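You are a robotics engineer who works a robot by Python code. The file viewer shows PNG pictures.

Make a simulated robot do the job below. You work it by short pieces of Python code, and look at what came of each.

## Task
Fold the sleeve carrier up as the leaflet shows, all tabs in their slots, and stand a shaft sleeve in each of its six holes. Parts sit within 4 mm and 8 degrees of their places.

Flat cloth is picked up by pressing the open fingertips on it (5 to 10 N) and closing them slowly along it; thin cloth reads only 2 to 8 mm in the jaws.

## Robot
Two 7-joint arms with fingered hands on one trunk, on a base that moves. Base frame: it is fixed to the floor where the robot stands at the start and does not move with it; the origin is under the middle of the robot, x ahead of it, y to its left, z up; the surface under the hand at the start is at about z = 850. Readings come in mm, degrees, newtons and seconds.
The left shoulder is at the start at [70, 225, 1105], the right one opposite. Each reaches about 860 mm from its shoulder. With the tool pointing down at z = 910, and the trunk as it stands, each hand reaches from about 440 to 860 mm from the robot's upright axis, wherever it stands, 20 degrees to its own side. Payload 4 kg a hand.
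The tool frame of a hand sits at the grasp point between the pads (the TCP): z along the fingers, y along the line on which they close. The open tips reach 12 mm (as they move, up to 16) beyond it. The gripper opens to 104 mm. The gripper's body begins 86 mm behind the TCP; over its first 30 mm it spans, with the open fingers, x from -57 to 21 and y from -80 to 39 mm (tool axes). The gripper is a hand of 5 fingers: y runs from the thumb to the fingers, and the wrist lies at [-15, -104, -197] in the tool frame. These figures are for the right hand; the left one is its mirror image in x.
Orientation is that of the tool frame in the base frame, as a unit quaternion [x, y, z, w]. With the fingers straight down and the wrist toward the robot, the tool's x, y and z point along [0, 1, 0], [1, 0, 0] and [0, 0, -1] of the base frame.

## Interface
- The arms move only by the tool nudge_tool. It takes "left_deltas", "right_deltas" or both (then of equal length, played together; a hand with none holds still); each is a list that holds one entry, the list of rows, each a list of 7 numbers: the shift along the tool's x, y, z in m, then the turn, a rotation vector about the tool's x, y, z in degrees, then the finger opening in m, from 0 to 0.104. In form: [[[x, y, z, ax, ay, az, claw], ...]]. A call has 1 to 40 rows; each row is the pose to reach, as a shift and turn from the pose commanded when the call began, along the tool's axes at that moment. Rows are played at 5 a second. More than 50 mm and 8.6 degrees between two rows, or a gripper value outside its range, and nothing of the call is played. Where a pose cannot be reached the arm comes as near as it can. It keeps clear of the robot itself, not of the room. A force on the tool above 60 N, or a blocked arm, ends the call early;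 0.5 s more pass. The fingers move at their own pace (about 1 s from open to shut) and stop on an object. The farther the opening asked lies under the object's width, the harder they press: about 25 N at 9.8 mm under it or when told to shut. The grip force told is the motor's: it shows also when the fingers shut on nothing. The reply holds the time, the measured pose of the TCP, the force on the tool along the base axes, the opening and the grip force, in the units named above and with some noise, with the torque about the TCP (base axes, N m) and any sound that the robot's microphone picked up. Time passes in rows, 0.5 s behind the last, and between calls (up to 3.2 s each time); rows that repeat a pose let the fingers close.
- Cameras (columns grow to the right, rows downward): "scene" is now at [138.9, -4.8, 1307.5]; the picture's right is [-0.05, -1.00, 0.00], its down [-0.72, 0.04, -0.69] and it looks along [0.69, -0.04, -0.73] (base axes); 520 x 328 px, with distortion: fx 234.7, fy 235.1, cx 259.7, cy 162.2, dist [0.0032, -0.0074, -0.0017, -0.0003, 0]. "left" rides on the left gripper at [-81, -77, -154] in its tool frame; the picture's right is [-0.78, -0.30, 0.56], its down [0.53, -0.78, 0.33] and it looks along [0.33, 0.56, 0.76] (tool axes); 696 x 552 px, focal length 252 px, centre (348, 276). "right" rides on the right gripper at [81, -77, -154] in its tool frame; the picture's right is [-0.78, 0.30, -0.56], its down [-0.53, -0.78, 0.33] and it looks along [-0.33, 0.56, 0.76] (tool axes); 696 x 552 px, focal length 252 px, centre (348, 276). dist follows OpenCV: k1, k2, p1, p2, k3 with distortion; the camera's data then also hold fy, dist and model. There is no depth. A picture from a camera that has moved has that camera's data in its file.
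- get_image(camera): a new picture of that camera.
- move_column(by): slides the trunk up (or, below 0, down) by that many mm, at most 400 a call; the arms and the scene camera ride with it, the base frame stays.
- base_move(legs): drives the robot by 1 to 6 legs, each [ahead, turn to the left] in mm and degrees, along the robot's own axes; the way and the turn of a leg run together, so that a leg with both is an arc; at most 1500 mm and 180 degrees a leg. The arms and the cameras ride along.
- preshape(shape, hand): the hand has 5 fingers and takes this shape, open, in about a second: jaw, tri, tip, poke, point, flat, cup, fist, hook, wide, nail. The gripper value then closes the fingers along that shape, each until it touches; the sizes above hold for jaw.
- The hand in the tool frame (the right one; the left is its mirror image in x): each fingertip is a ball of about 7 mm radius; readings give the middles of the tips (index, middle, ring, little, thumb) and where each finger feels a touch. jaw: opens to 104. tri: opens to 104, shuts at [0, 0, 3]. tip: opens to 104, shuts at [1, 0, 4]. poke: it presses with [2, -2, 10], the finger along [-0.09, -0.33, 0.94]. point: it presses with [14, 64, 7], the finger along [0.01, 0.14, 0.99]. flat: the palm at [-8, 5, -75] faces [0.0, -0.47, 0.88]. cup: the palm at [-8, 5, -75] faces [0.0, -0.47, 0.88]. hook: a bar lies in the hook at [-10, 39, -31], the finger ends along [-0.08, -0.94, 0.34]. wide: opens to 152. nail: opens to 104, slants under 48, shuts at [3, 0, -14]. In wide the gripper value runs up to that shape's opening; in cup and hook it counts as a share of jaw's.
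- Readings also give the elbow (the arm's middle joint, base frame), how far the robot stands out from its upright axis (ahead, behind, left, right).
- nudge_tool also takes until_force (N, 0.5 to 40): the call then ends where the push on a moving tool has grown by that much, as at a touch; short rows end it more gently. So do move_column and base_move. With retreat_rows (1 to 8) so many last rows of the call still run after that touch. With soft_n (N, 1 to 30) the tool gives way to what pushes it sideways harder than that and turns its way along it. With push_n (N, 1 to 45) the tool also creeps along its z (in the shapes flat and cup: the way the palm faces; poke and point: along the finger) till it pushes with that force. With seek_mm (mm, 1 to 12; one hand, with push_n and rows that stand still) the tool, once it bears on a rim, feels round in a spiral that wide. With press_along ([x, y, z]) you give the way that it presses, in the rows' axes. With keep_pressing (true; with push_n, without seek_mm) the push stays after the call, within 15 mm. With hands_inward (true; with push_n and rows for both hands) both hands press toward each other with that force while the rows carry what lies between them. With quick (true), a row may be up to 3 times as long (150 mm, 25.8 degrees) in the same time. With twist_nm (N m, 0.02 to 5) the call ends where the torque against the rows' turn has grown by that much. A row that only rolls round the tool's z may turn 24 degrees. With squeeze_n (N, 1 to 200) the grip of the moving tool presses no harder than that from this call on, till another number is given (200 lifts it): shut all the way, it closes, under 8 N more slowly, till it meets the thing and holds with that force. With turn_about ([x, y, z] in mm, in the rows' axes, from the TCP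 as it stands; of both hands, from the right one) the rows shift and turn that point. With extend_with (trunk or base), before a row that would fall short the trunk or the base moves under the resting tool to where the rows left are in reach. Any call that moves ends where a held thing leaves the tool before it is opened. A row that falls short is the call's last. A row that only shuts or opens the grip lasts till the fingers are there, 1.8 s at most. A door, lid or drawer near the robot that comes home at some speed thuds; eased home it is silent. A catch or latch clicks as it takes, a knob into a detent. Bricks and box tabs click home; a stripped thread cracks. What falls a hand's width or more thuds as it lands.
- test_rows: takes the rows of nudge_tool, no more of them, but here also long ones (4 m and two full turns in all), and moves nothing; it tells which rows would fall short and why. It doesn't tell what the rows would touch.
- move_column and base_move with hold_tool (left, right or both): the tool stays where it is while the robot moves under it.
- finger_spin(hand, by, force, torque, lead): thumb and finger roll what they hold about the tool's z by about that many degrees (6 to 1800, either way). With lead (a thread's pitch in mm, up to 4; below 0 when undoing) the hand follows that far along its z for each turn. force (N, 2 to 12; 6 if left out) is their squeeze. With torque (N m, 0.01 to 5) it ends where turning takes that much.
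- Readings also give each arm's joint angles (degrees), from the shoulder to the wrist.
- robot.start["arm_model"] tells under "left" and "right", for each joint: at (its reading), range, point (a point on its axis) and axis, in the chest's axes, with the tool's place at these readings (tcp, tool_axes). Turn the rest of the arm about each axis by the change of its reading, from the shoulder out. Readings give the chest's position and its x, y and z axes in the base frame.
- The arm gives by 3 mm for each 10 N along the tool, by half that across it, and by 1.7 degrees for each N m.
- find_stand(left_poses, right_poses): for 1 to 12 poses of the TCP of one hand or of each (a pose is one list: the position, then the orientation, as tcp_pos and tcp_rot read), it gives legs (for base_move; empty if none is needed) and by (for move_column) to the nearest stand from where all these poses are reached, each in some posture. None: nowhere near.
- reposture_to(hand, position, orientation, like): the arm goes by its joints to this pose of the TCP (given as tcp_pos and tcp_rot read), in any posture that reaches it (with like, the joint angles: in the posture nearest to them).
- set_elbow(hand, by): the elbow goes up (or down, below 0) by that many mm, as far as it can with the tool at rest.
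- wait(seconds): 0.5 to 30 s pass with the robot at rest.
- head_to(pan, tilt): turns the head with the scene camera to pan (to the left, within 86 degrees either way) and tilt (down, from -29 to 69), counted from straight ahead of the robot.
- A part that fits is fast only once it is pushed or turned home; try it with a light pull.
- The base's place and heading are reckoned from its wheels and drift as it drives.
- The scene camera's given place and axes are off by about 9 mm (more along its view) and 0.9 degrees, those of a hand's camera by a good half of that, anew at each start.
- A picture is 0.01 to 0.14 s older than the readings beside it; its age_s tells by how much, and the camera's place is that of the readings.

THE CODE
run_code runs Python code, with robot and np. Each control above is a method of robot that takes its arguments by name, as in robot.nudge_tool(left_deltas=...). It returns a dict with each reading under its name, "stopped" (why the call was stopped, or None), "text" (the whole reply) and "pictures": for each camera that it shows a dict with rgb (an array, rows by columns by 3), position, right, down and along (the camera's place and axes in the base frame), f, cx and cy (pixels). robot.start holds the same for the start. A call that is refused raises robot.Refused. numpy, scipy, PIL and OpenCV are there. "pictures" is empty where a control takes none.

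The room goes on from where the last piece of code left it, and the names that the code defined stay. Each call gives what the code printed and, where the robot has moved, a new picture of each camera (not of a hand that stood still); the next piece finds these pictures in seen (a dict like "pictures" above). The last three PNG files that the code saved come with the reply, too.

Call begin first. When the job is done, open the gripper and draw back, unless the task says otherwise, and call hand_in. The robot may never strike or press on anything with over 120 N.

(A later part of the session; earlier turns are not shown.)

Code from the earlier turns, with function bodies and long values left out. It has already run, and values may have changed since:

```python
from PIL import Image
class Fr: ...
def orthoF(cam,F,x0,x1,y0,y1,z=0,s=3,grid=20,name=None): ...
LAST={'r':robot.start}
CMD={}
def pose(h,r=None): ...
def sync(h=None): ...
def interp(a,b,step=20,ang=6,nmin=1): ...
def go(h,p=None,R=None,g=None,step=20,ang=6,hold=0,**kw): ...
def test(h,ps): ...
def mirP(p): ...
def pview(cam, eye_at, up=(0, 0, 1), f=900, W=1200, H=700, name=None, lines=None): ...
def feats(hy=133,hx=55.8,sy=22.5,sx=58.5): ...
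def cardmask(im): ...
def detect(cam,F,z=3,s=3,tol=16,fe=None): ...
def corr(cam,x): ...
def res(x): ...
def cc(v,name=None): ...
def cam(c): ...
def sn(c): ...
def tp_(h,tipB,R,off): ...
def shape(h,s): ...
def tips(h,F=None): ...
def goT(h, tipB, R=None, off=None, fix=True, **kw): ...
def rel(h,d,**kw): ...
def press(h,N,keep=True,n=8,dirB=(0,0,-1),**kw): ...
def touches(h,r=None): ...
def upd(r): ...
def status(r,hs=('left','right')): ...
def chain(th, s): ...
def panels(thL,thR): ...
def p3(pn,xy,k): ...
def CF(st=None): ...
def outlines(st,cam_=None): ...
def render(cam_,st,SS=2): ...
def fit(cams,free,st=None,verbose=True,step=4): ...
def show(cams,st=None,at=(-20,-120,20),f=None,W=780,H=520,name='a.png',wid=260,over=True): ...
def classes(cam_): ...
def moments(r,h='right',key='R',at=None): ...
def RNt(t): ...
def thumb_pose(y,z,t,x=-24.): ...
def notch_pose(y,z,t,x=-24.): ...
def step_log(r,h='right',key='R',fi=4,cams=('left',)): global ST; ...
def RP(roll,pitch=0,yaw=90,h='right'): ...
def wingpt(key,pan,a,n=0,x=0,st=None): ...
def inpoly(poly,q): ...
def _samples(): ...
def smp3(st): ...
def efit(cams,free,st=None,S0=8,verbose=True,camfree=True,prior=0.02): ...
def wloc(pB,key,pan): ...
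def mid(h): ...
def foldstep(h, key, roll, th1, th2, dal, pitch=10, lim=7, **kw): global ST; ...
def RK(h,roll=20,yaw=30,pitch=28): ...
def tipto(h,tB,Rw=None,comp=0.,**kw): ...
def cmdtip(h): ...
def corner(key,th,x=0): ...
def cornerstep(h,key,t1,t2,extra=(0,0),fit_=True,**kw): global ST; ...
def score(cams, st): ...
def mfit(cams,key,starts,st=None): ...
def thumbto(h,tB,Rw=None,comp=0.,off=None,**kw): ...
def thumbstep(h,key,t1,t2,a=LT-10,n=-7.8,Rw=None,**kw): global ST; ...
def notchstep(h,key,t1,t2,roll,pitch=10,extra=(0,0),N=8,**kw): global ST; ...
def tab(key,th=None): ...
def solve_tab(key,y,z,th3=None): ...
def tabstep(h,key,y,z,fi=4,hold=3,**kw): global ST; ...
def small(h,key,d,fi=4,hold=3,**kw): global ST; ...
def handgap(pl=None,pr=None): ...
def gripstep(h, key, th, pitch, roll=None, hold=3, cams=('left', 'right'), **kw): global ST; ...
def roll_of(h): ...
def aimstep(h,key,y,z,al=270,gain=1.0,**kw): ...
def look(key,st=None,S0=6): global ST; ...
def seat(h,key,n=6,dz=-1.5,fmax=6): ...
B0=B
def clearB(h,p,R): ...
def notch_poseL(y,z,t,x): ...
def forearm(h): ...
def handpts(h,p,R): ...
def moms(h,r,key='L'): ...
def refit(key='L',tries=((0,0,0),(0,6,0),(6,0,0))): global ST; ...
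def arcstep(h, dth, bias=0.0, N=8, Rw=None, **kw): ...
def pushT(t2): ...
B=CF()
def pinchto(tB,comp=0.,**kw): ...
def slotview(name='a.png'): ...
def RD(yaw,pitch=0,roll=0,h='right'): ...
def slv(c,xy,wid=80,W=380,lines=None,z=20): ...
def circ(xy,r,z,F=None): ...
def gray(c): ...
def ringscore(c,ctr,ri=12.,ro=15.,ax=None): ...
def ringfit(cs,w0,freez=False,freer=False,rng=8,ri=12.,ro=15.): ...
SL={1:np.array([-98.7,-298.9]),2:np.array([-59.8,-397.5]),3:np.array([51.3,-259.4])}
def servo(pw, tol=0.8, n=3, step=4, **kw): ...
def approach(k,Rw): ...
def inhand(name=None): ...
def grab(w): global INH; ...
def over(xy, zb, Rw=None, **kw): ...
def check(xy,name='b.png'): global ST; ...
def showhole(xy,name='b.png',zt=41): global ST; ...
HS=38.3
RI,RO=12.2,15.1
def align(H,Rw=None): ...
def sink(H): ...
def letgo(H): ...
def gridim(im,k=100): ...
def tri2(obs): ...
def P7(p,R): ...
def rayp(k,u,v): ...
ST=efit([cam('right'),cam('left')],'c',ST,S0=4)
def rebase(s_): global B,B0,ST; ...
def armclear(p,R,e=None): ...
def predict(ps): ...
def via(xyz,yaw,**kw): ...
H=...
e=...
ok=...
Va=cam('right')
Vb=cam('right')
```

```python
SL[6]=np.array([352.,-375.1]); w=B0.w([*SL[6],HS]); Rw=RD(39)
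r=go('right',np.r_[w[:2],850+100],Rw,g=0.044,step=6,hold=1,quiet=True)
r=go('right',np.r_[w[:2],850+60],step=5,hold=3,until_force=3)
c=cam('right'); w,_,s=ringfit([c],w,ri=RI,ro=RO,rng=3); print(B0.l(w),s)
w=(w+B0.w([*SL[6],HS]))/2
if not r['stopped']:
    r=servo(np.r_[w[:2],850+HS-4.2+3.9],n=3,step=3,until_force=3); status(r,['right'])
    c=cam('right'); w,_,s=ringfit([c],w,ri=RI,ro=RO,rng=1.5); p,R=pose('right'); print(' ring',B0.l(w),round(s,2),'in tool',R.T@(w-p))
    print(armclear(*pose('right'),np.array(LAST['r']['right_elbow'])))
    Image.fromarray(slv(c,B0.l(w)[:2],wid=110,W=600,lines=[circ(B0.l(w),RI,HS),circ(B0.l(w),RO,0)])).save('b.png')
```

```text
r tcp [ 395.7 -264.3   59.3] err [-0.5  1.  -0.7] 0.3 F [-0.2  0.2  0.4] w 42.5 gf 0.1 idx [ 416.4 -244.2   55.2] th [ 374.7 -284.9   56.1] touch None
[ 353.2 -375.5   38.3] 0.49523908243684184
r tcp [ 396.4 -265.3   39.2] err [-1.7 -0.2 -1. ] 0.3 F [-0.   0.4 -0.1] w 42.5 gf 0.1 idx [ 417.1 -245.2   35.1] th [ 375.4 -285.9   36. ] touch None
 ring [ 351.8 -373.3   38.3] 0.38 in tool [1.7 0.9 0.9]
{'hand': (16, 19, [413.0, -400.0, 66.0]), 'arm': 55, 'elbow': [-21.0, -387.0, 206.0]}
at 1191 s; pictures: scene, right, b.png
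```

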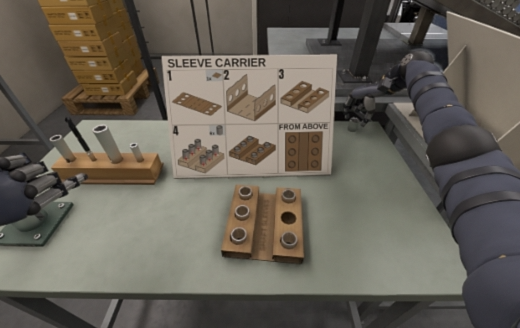

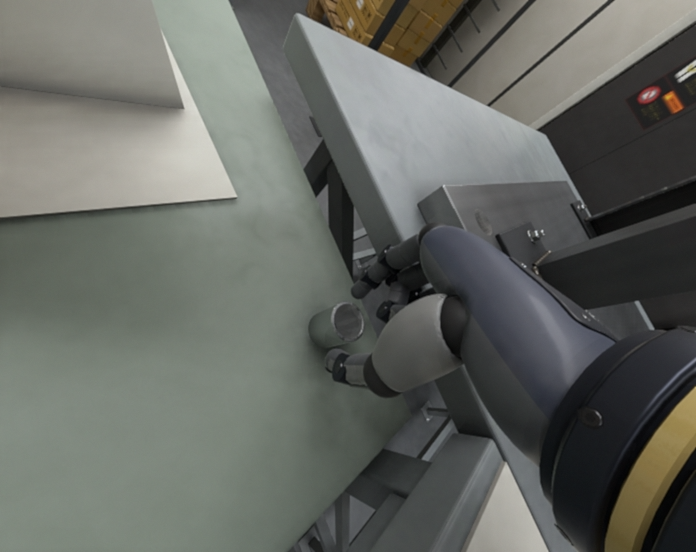

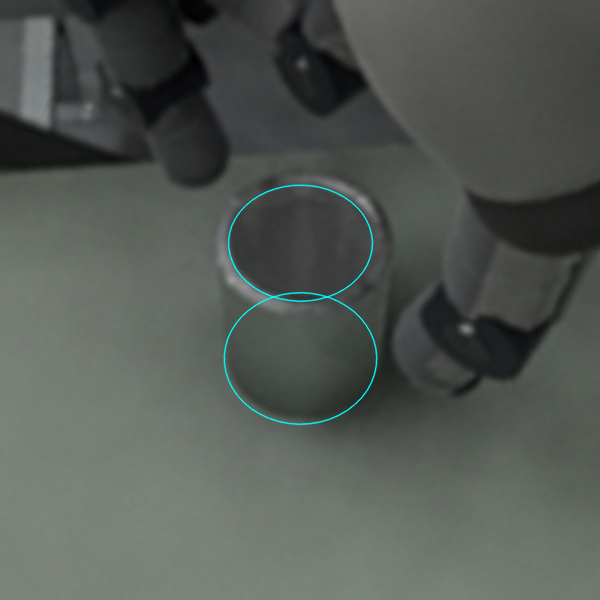

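```python
r=grab(w)
if 18<r['right_gripper_width']<32:
    r=via([270,-362,106],30)
    r=via([125,-325,106],25)
    r=via([60,-240,104],34)
    H=(0,-50.3); Rw=RD(45)
    t=test('right',[(over(H,66,Rw),Rw),(over(H,3,Rw),Rw)]); print(t.split('\n')[0])
    if t.startswith('every'):
        e=align(H,Rw); print(armclear(*pose('right'),np.array(LAST['r']['right_elbow'])),LAST['r']['right_joint angles'])
```

```text
r tcp [ 397.7 -264.3   38.4] err [-0.  -0.3 -0.7] 0.3 F [-0.1  0.1  0.1] w 26.8 gf 10.2 idx [ 410.3 -249.4   34.4] th [ 384.6 -277.7   35.2] touch [[407.1, -253.3, 34.4], None, None, None, [388.1, -274.8, 34.7]]
[[  1.6  19.5   4. ]
 [ -0.2 -18.7   3.2]]
 in hand [1.8 0.8 0.1] 0.45
r tcp [ 397.8 -265.4  104. ] err [ 0.  -1.4 -0.1] 0.3 F [-0.5  0.  -0.6] w 26.7 gf 9.5 idx [ 410.4 -250.5   99.9] th [ 384.7 -278.8  100.9] touch [[408.0, -254.3, 100.9], None, None, None, [388.3, -275.8, 101.1]]
 in hand [2.2 1.  0.1] 0.64
[270, -362, 106] None {'hand': (70, 10, [191.0, -548.0, 335.0]), 'arm': 50, 'elbow': [-92.0, -488.0, 182.0]} [59.0, 63.9, -30.2, 72.7, 74.7, -78.6, -13.1]
[125, -325, 106] None {'hand': (47, 13, [194.0, -262.0, 119.0]), 'arm': 49, 'elbow': [-209.0, -574.0, 272.0]} [35.6, 95.7, -28.4, 113.7, 86.5, -59.3, 17.9]
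[60, -240, 104] None {'hand': (77, 14, [159.0, -226.0, 55.0]), 'arm': 89, 'elbow': [-190.0, -564.0, 253.0]} [36.6, 89.8, -24.8, 129.0, 81.0, -65.8, 27.7]
every row is in reach
 carrier R [0.1 0.6 0.2] L [-0.1  0.5  0.2] ring-hole [ 1.2 -1.2 35.2] by INH [ 0.6 -0.7 35.2] 0.43
 carrier R [0.2 0.7 0.2] L [0.  0.5 0.2] ring-hole [ 0.9 -0.8 35.2] by INH [ 0.3 -0.4 35.2] 0.44
 carrier R [0.8 1.5 0.1] L [0.  0.5 0.2] ring-hole [-0.9 -1.  35.9] by INH [-1.8 -0.4 35.9] 0.44
r tcp [  0.3 -50.3  73.2] err [-2.  -1.2  0.4] 0.3 F [ 0.1 -0.1 -1.1] w 26.9 gf 10.7 idx [ 12.3 -34.5  68.9] th [-11.4 -65.1  71.6] touch [[10.5, -37.7, 68.9], None, None, None, [-8.4, -61.4, 71.1]]
{'hand': (135, 14, [128.0, -106.0, 0.0]), 'arm': 56, 'elbow': [-100.0, -490.0, 143.0]} [45.8, 62.3, -33.8, 141.9, 65.0, -86.2, 40.0]
at 1213 s; pictures: scene, right, a.png
```

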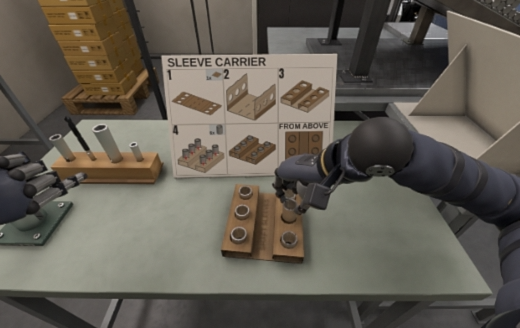

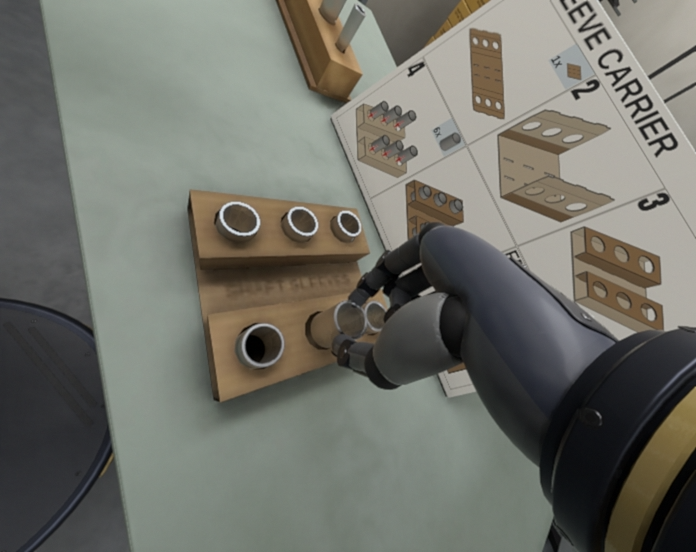

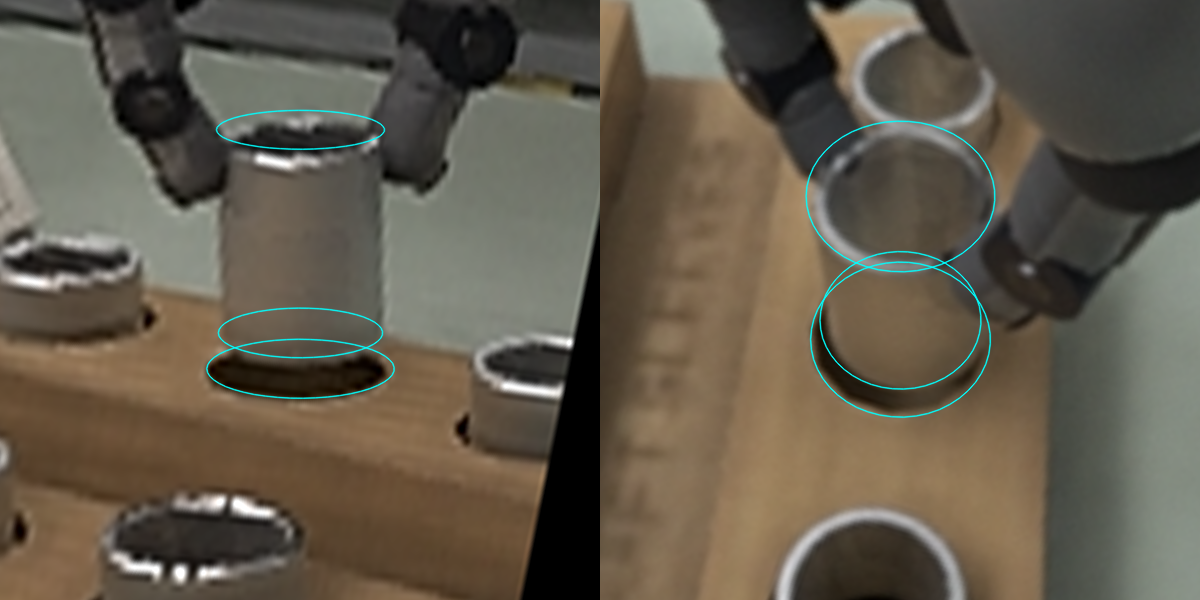

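```python
r=rel('right',[0.2,0.5,-2.5],step=1,hold=3)
q,q0=check(H,'c.png'); e=q[:2]-np.array(H)
if np.linalg.norm(e)<1.6:
    ok=sink(H); print(armclear(*pose('right'),np.array(LAST['r']['right_elbow'])))
    if ok:
        r=go('right',g=0.039,hold=5)
        r=rel('right',[0,0,16],step=3,hold=1)
        r=rel('right',[15,-25,50],step=10,hold=3)
        showhole(H,zt=41.3)
```

```text
r tcp [  1.5 -50.4  72.1] err [-0.9 -1.9  1.8] 0.3 F [ 0.   0.4 -0.3] w 28.1 gf 10.2 idx [ 13.2 -35.9  68.7] th [-10.9 -66.3  69.6] touch [[11.8, -39.0, 69.1], None, None, None, [-6.4, -62.0, 70.1]]
 carrier R [0.5 0.6 0.2] L [0.1 0.5 0.2] ring-hole [ 0.3 -0.1 33.7] by INH [-0.   1.  33.7] 0.41
r tcp [  1.6 -50.   56.6] err [-0.8 -1.5  0.3] 0.3 F [-0.3 -0.1 -0.8] w 27.4 gf 10.4 idx [ 12.3 -34.1  53.8] th [ -9.9 -65.1  53.9] touch [[9.8, -37.6, 53.9], None, None, None, [-6.8, -61.0, 54.2]]
 carrier R [0.1 1.6 0.1] L [0.  0.5 0.2] ring-hole [ 0.9 -0.4 18.2] by INH [ 0.5  0.5 18.2] 0.38
r tcp [  1.4 -48.6  41.7] err [0. 0. 0.] 0.0 F [1.  0.6 1.9] w 27.5 gf 10.5 idx [ 13.4 -32.1  38.7] th [-10.2 -63.7  39. ] touch [[9.7, -36.5, 39.0], None, None, None, [-7.4, -59.3, 38.6]]
TEXT: ["stopped in row 14 (right hand): the force on the tool changed by as much as was asked; the commanded pose now lies on the row's line, as far along as the tool got"]
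 carrier R [0.5 2.7 0.1] L [0.  0.4 0.2] ring-hole [0.1 1.3 3.3] by INH [-0.1  0.8  3.3] 0.36
{'hand': (122, 14, [128.0, -94.0, 0.0]), 'arm': 64, 'elbow': [-117.0, -494.0, 137.0]}
r tcp [  1.3 -48.6  41.6] err [-0.1  0.  -0.1] 0.0 F [-0.1  0.1  0.4] w 37.1 gf 0.1 idx [ 15.6 -29.   37.4] th [-14.2 -68.2  38.5] touch [None, None, None, None, [-20.0, -67.8, 29.3]]
r tcp [  1.1 -49.9  56. ] err [-0.3 -1.3 -1.7] 0.0 F [-1.3  0.4  0.4] w 41.0 gf 0.0 idx [ 17.9 -29.1  52. ] th [-16.6 -70.2  53.6] touch None
r tcp [ 16.8 -73.2 107. ] err [ 0.4  0.3 -0.7] 0.0 F [-0.1 -0.2  0.1] w 40.8 gf 0.1 idx [ 33.6 -52.5 103. ] th [ -1.  -93.6 104.6] touch None
[1.  0.6 0.3]
at 1225 s; pictures: scene, right, c.png, a.png, b.png
```

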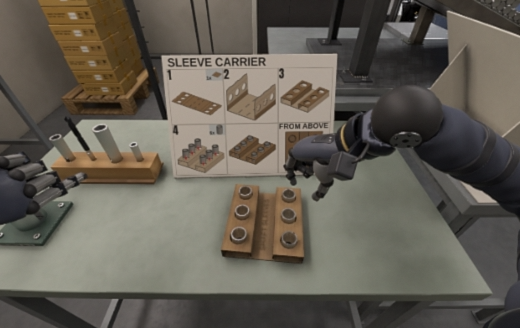

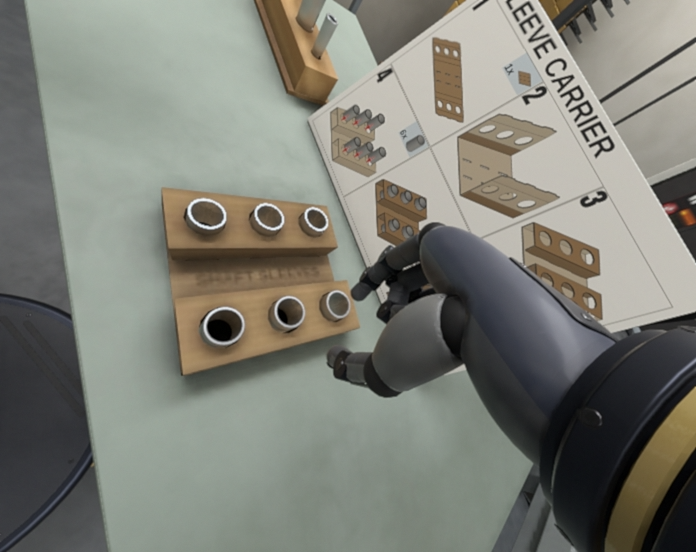

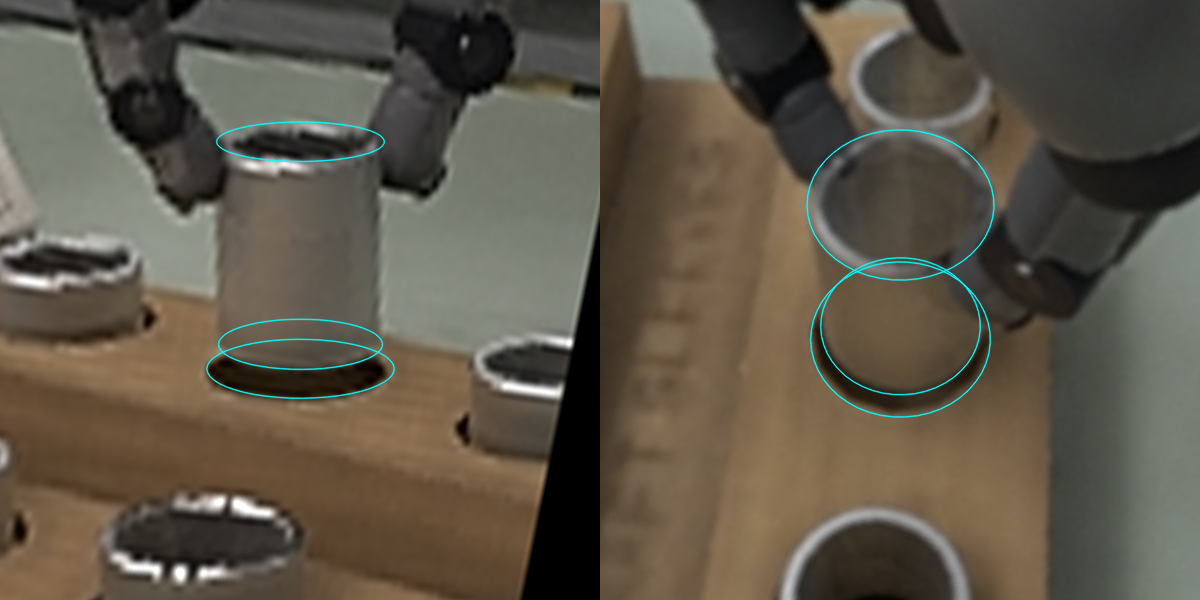

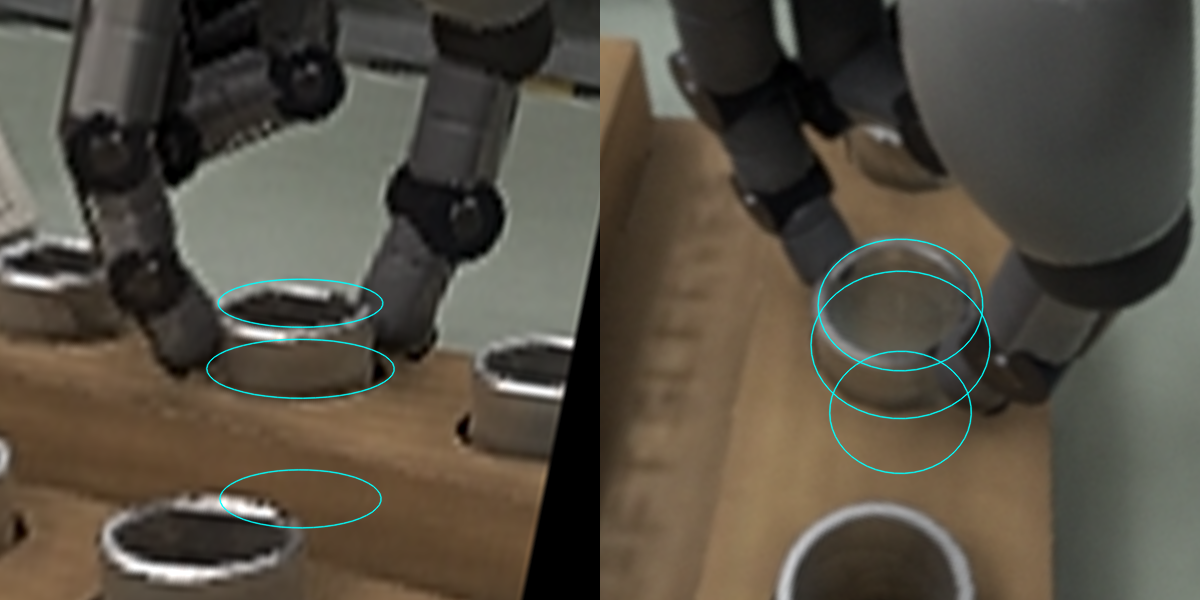

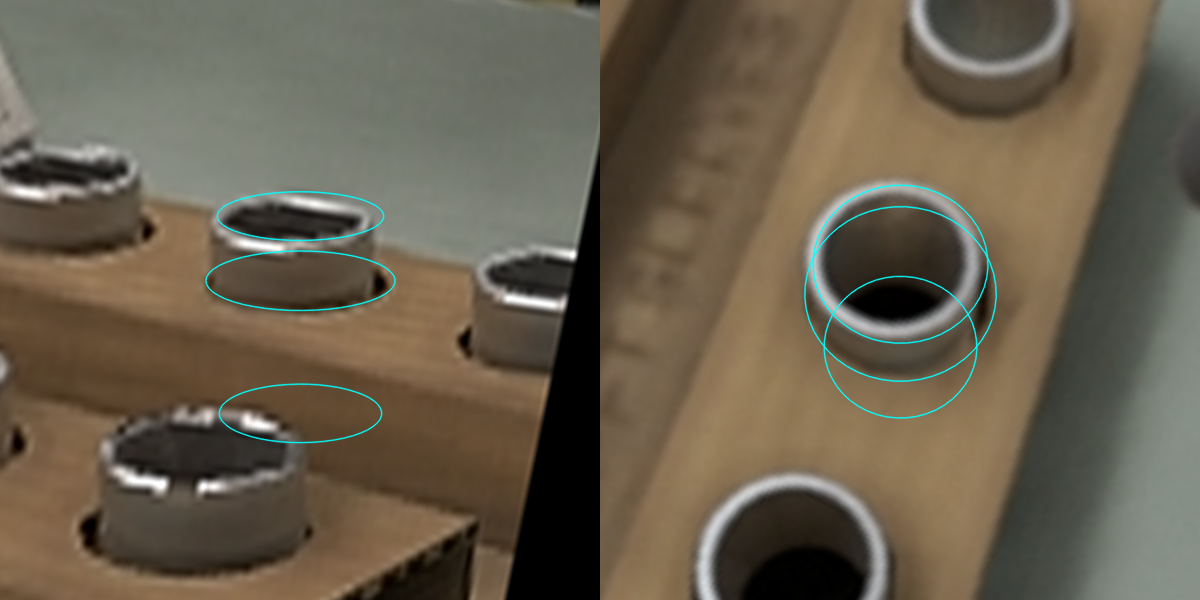

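```python
r=via([60,-174,170],34); Vtop=cam('right')
sT=efit([Vtop,cam('left')],'cLR',ST,S0=4)
F=CF(sT); cR=efit.cams[0]
for x in (-55.1,0,55.1):
    for y in (50.3,-50.3):
        w,_,s=ringfit([cR],F.w([x,y,41.3]),ri=RI,ro=RO,rng=1.5); print((x,y),(F.l(w)-[x,y,41.3])[:2],round(s,2))
r=upd(robot.base_move(legs=[[0,-44],[-190,0],[0,24.7]])); sync('left'); sync('right')
print(r['stopped'],[l for l in r['text'].split('\n') if l.startswith(('robot x','heard'))])
s_=efit([cam('right'),cam('left')],'c',ST,S0=10,camfree=False); rebase(s_)
pl=B.w([-150,60,62]); Rl=RP(5,62,h='left')
ps=interp(CMD['left'],(pl,Rl),15,6); print(test('left',ps).split('\n')[0],min(handgap(pl=q) for q in ps),min(clearB('left',*q)['table'] for q in ps))
```

```text
[60, -174, 170] None {'hand': (109, 14, [189.0, -154.0, 110.0]), 'arm': 80, 'elbow': [-90.0, -487.0, 182.0]} [60.4, 63.4, -28.3, 125.8, 75.4, -96.2, 34.8]
efit c [ 0.7 -0.3  0.1] L [89.7 90.1 91.4] R [90.4 89.8 91.1] | tipL [22.1  3.8] tipR [-21.9   3.3] n [256, 198] rms 0.39 dcam [np.float64(0.3), np.float64(0.1)]
(-55.1, 50.3) [-0.2 -1.5] 0.94
(-55.1, -50.3) [-0.  0.] 0.94
(0, 50.3) [ 1.5 -0.2] 0.94
(0, -50.3) [0.7 1.7] 0.94
(55.1, 50.3) [1.5 0.8] 0.94
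(55.1, -50.3) [1.1 1. ] 0.92
None ['robot x, y, heading: [-112.1, -4.5, 14.1]']
efit c [1.5 1.2 0.6] L [88.5 92.1 89.8] R [89.6 90.9 88.3] | tipL [22.3  2.9] tipR [-21.2   2.9] n [287, 295] rms 0.50 dcam [np.float64(0.0), np.float64(0.0)]
every row is in reach 225.0 99.0
at 1232 s; pictures: scene, right, left
```

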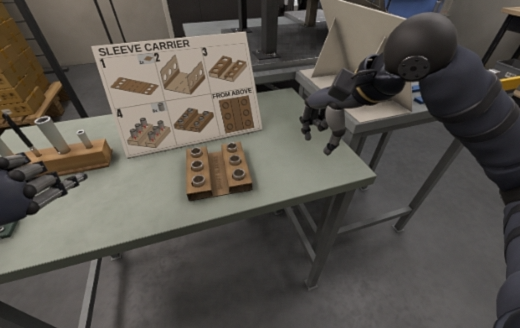

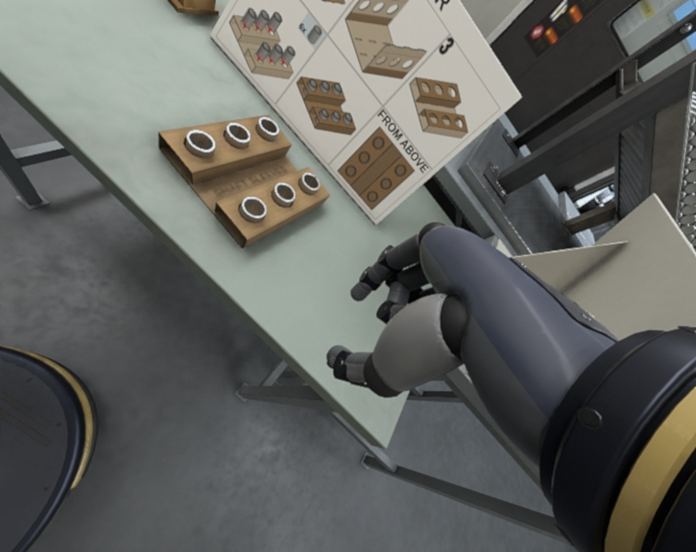

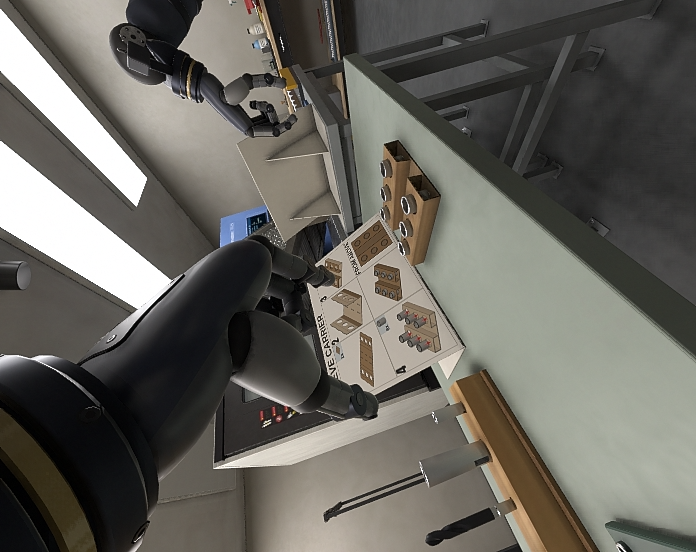

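```python
r=go('left',pl,Rl,step=15,hold=1)
p2=B.w([-128,0,58]); t=test('left',interp(CMD['left'],(p2,Rl),15,6)); print(t.split('\n')[0])
if t.startswith('every'): r=go('left',p2,Rl,step=10,hold=2)
r=upd(robot.wait(seconds=5)); print([l for l in r['text'].split('\n') if 'heard' in l])
cs=[cam('left'),cam('right')]; ST=efit(cs,'cLR',ST,S0=4); print(tab('L'),tab('R'))
a=pview(cs[0],CF().w([-70,0,18]),f=1700,W=1400,H=560)['rgb'].astype(float)
Image.fromarray(np.clip((a/255)**0.7*290,0,255).astype(np.uint8)).save('a.png')
Image.fromarray(np.hstack([orthoF(Vtop,F,-100,100,-100,100,z=35,s=3.5,grid=0),pview(cs[1],CF().w([0,0,20]),f=900,W=700,H=700)['rgb']])).save('b.png')
```

```text
l tcp [-148.9   58.7   62.1] err [ 1.1 -1.3  0.1] 0.2 F [-0.7 -0.1 -0.5] w 92.9 gf 0.0 idx [-144.7    9.7   63.3] th [-146.1  112.8   56. ] touch None
every row is in reach
l tcp [-128.4   -1.1   55.8] err [-0.4 -1.1 -2.2] 0.2 F [ 0.1  0.2 -0.8] w 92.9 gf 0.1 idx [-124.3  -50.1   57. ] th [-125.6   53.    49.7] touch None
[]
efit c [-1.5  0.4 -0. ] L [88.9 91.4 91.6] R [90.6 89.3 87.5] | tipL [22.8  3.2] tipR [-20.1   3.6] n [132, 277] rms 0.42 dcam [np.float64(0.1), np.float64(0.2)]
[22.9  0.2] [-20.    0.6]
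at 1242 s; pictures: scene, left, a.png, b.png
```

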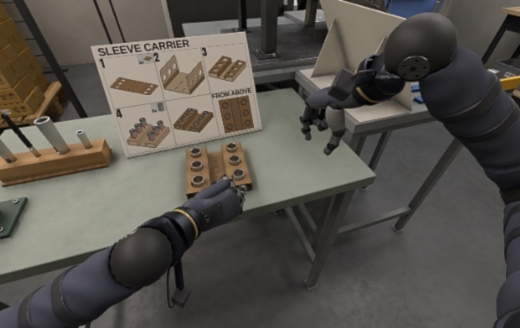

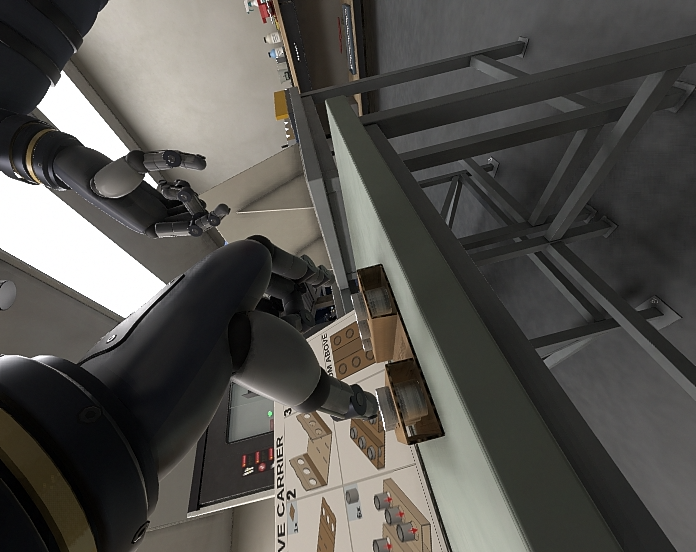

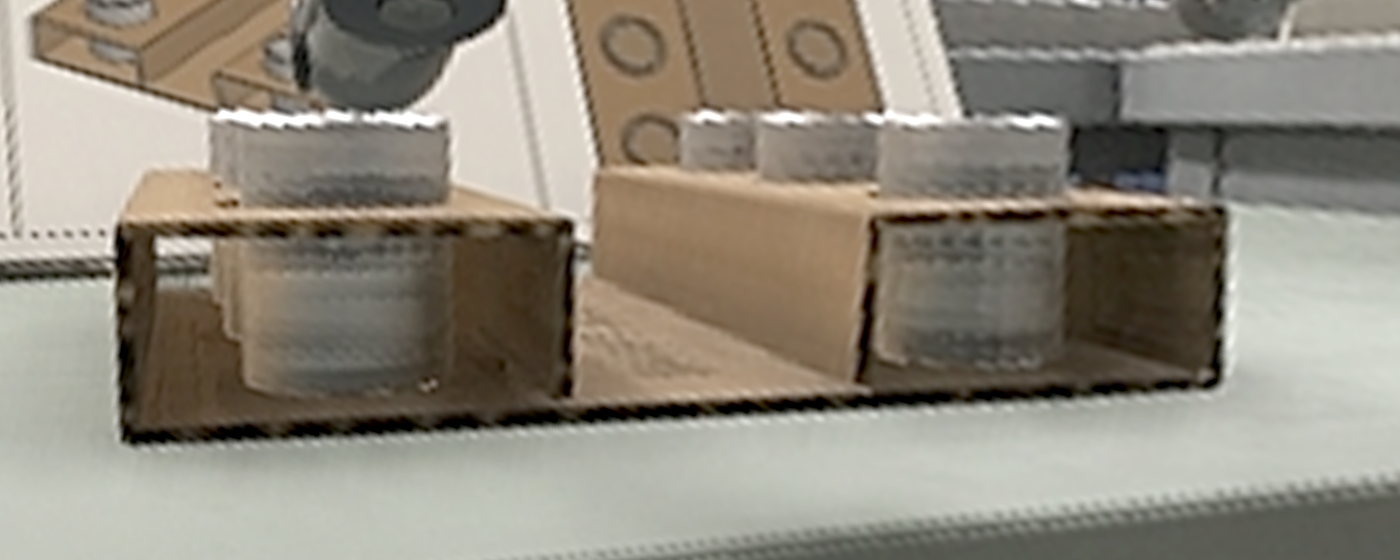

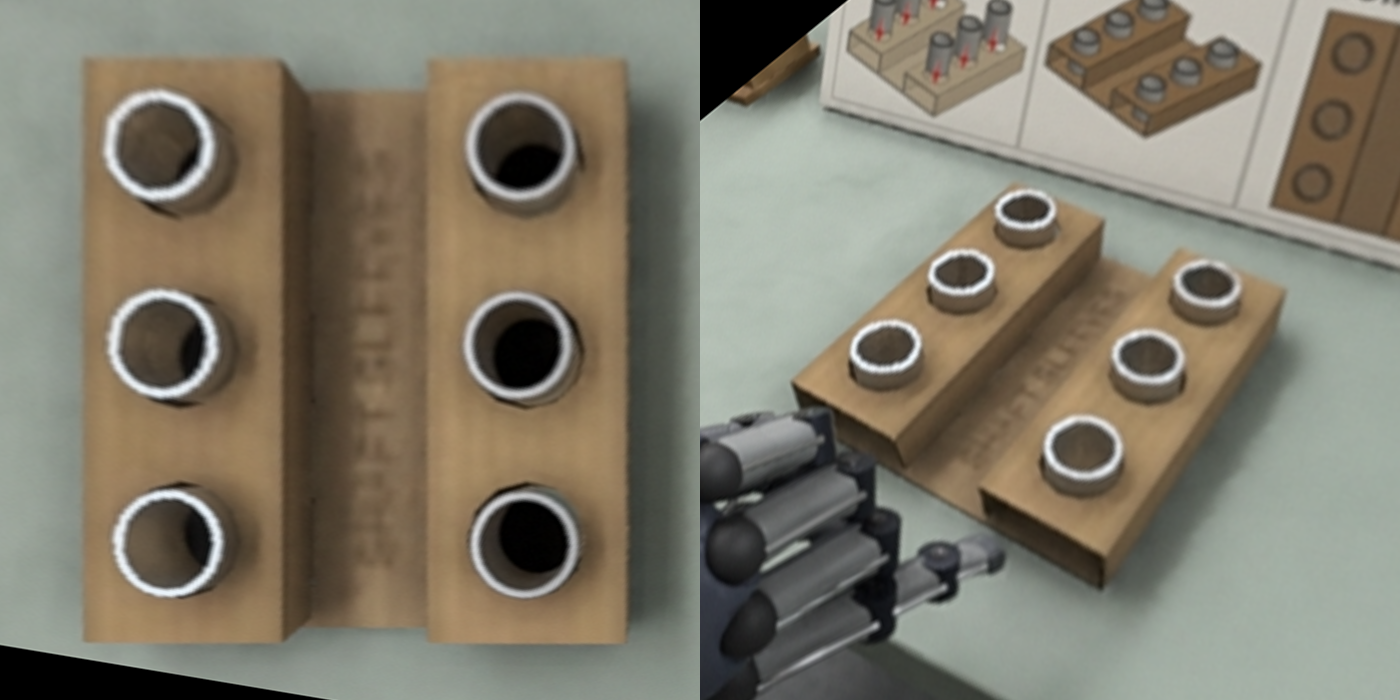

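```python
r=go('left',B.w([-150,20,90]),step=10,hold=1)
r=go('left',B.w([-170,240,200]),RP(10,58,h='left'),step=15,hold=2)
r=go('right',B0.w([-175,-290,210]),g=0.09,step=12,hold=5)
r=upd(robot.head_to(pan=-5,tilt=42))
r=upd(robot.wait(seconds=3)); print([l for l in r['text'].split('\n') if 'heard' in l])
ST=efit([cam('left'),cam('right')],'cLR',ST,S0=4)
Image.fromarray(cam('scene')['rgb']).resize((1040,656),Image.LANCZOS).save('s.png')
```

```text
l tcp [-150.    21.    87.9] err [ 0.   1.  -2.1] 0.2 F [-0.3 -1.   0.6] w 92.9 gf 0.1 idx [-145.8  -27.9   89.1] th [-147.2   75.1   81.8] touch None
l tcp [-168.2  238.4  200.6] err [ 1.8 -1.6  0.6] 0.4 F [ 0.   0.  -0.1] w 92.9 gf 0.1 idx [-164.3  189.7  205.5] th [-165.6  291.8  189.9] touch None
r tcp [-140.3 -232.4  209. ] err [-3.5  1.3 -1. ] 0.1 F [-0.2  0.4  0.1] w 88.0 gf 0.1 idx [ -92.8 -214.3  205.2] th [-189.5 -251.4  206.2] touch None
[]
efit c [-1.6  1.9 -0. ] L [89.2 90.8 90.9] R [90.5 89.5 88.6] | tipL [22.3  3.5] tipR [-20.7   3.5] n [299, 290] rms 0.41 dcam [np.float64(0.1), np.float64(0.1)]
at 1254 s; pictures: scene, right, left, s.png
```

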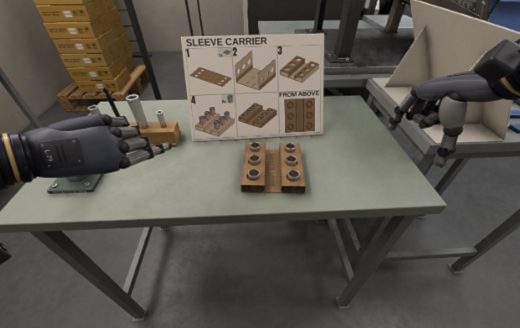

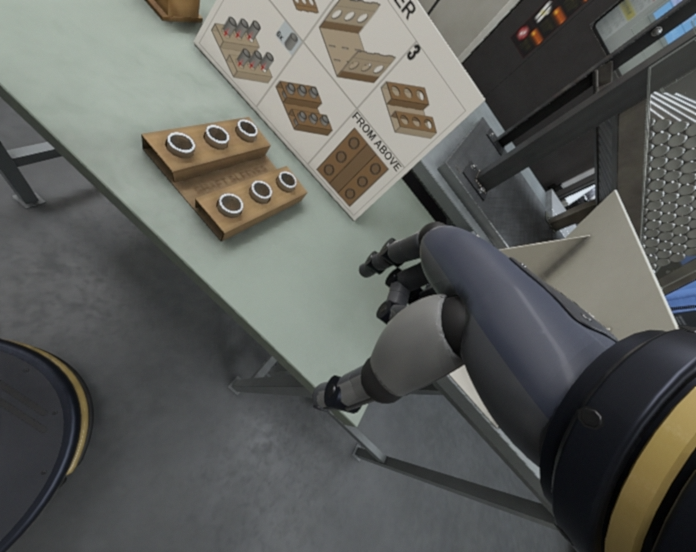

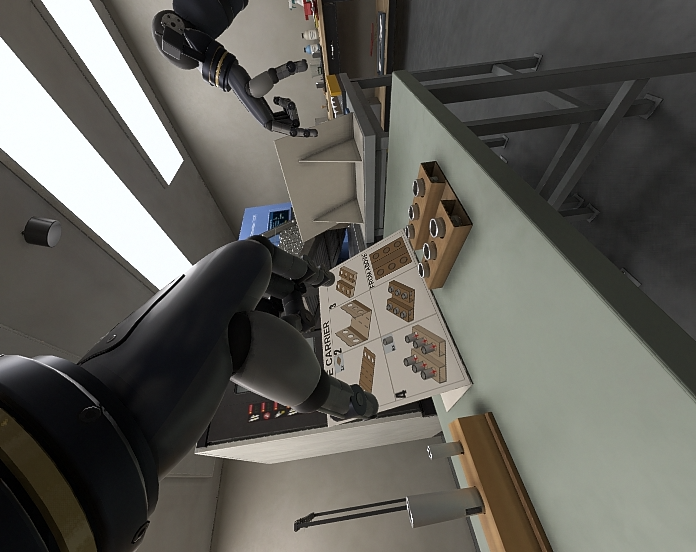

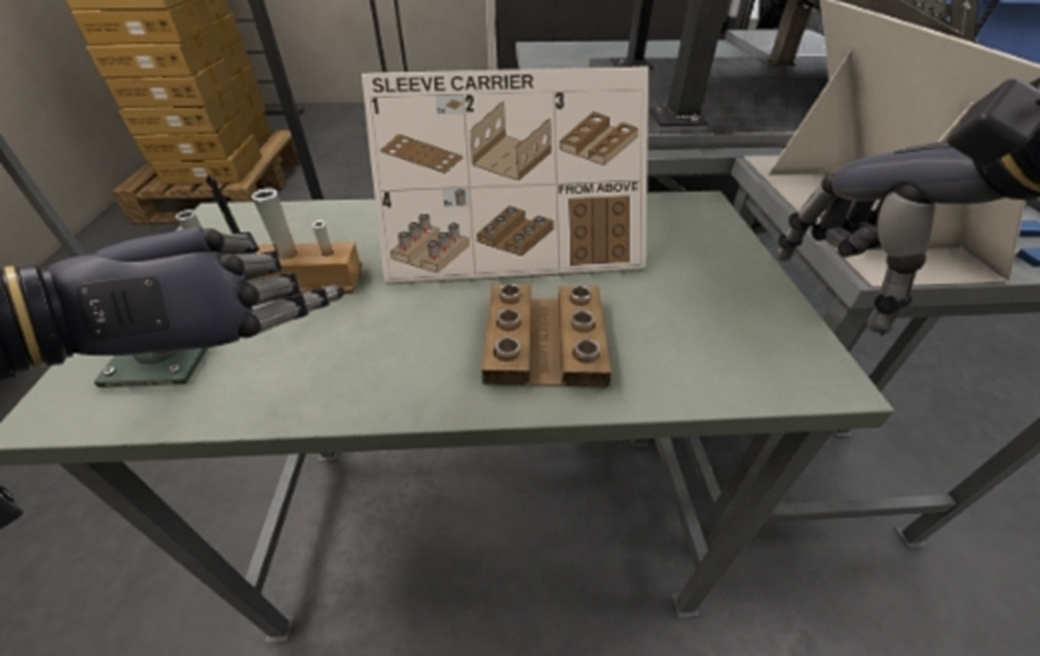

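Request:
hand_in()

```text
Handed in.
```

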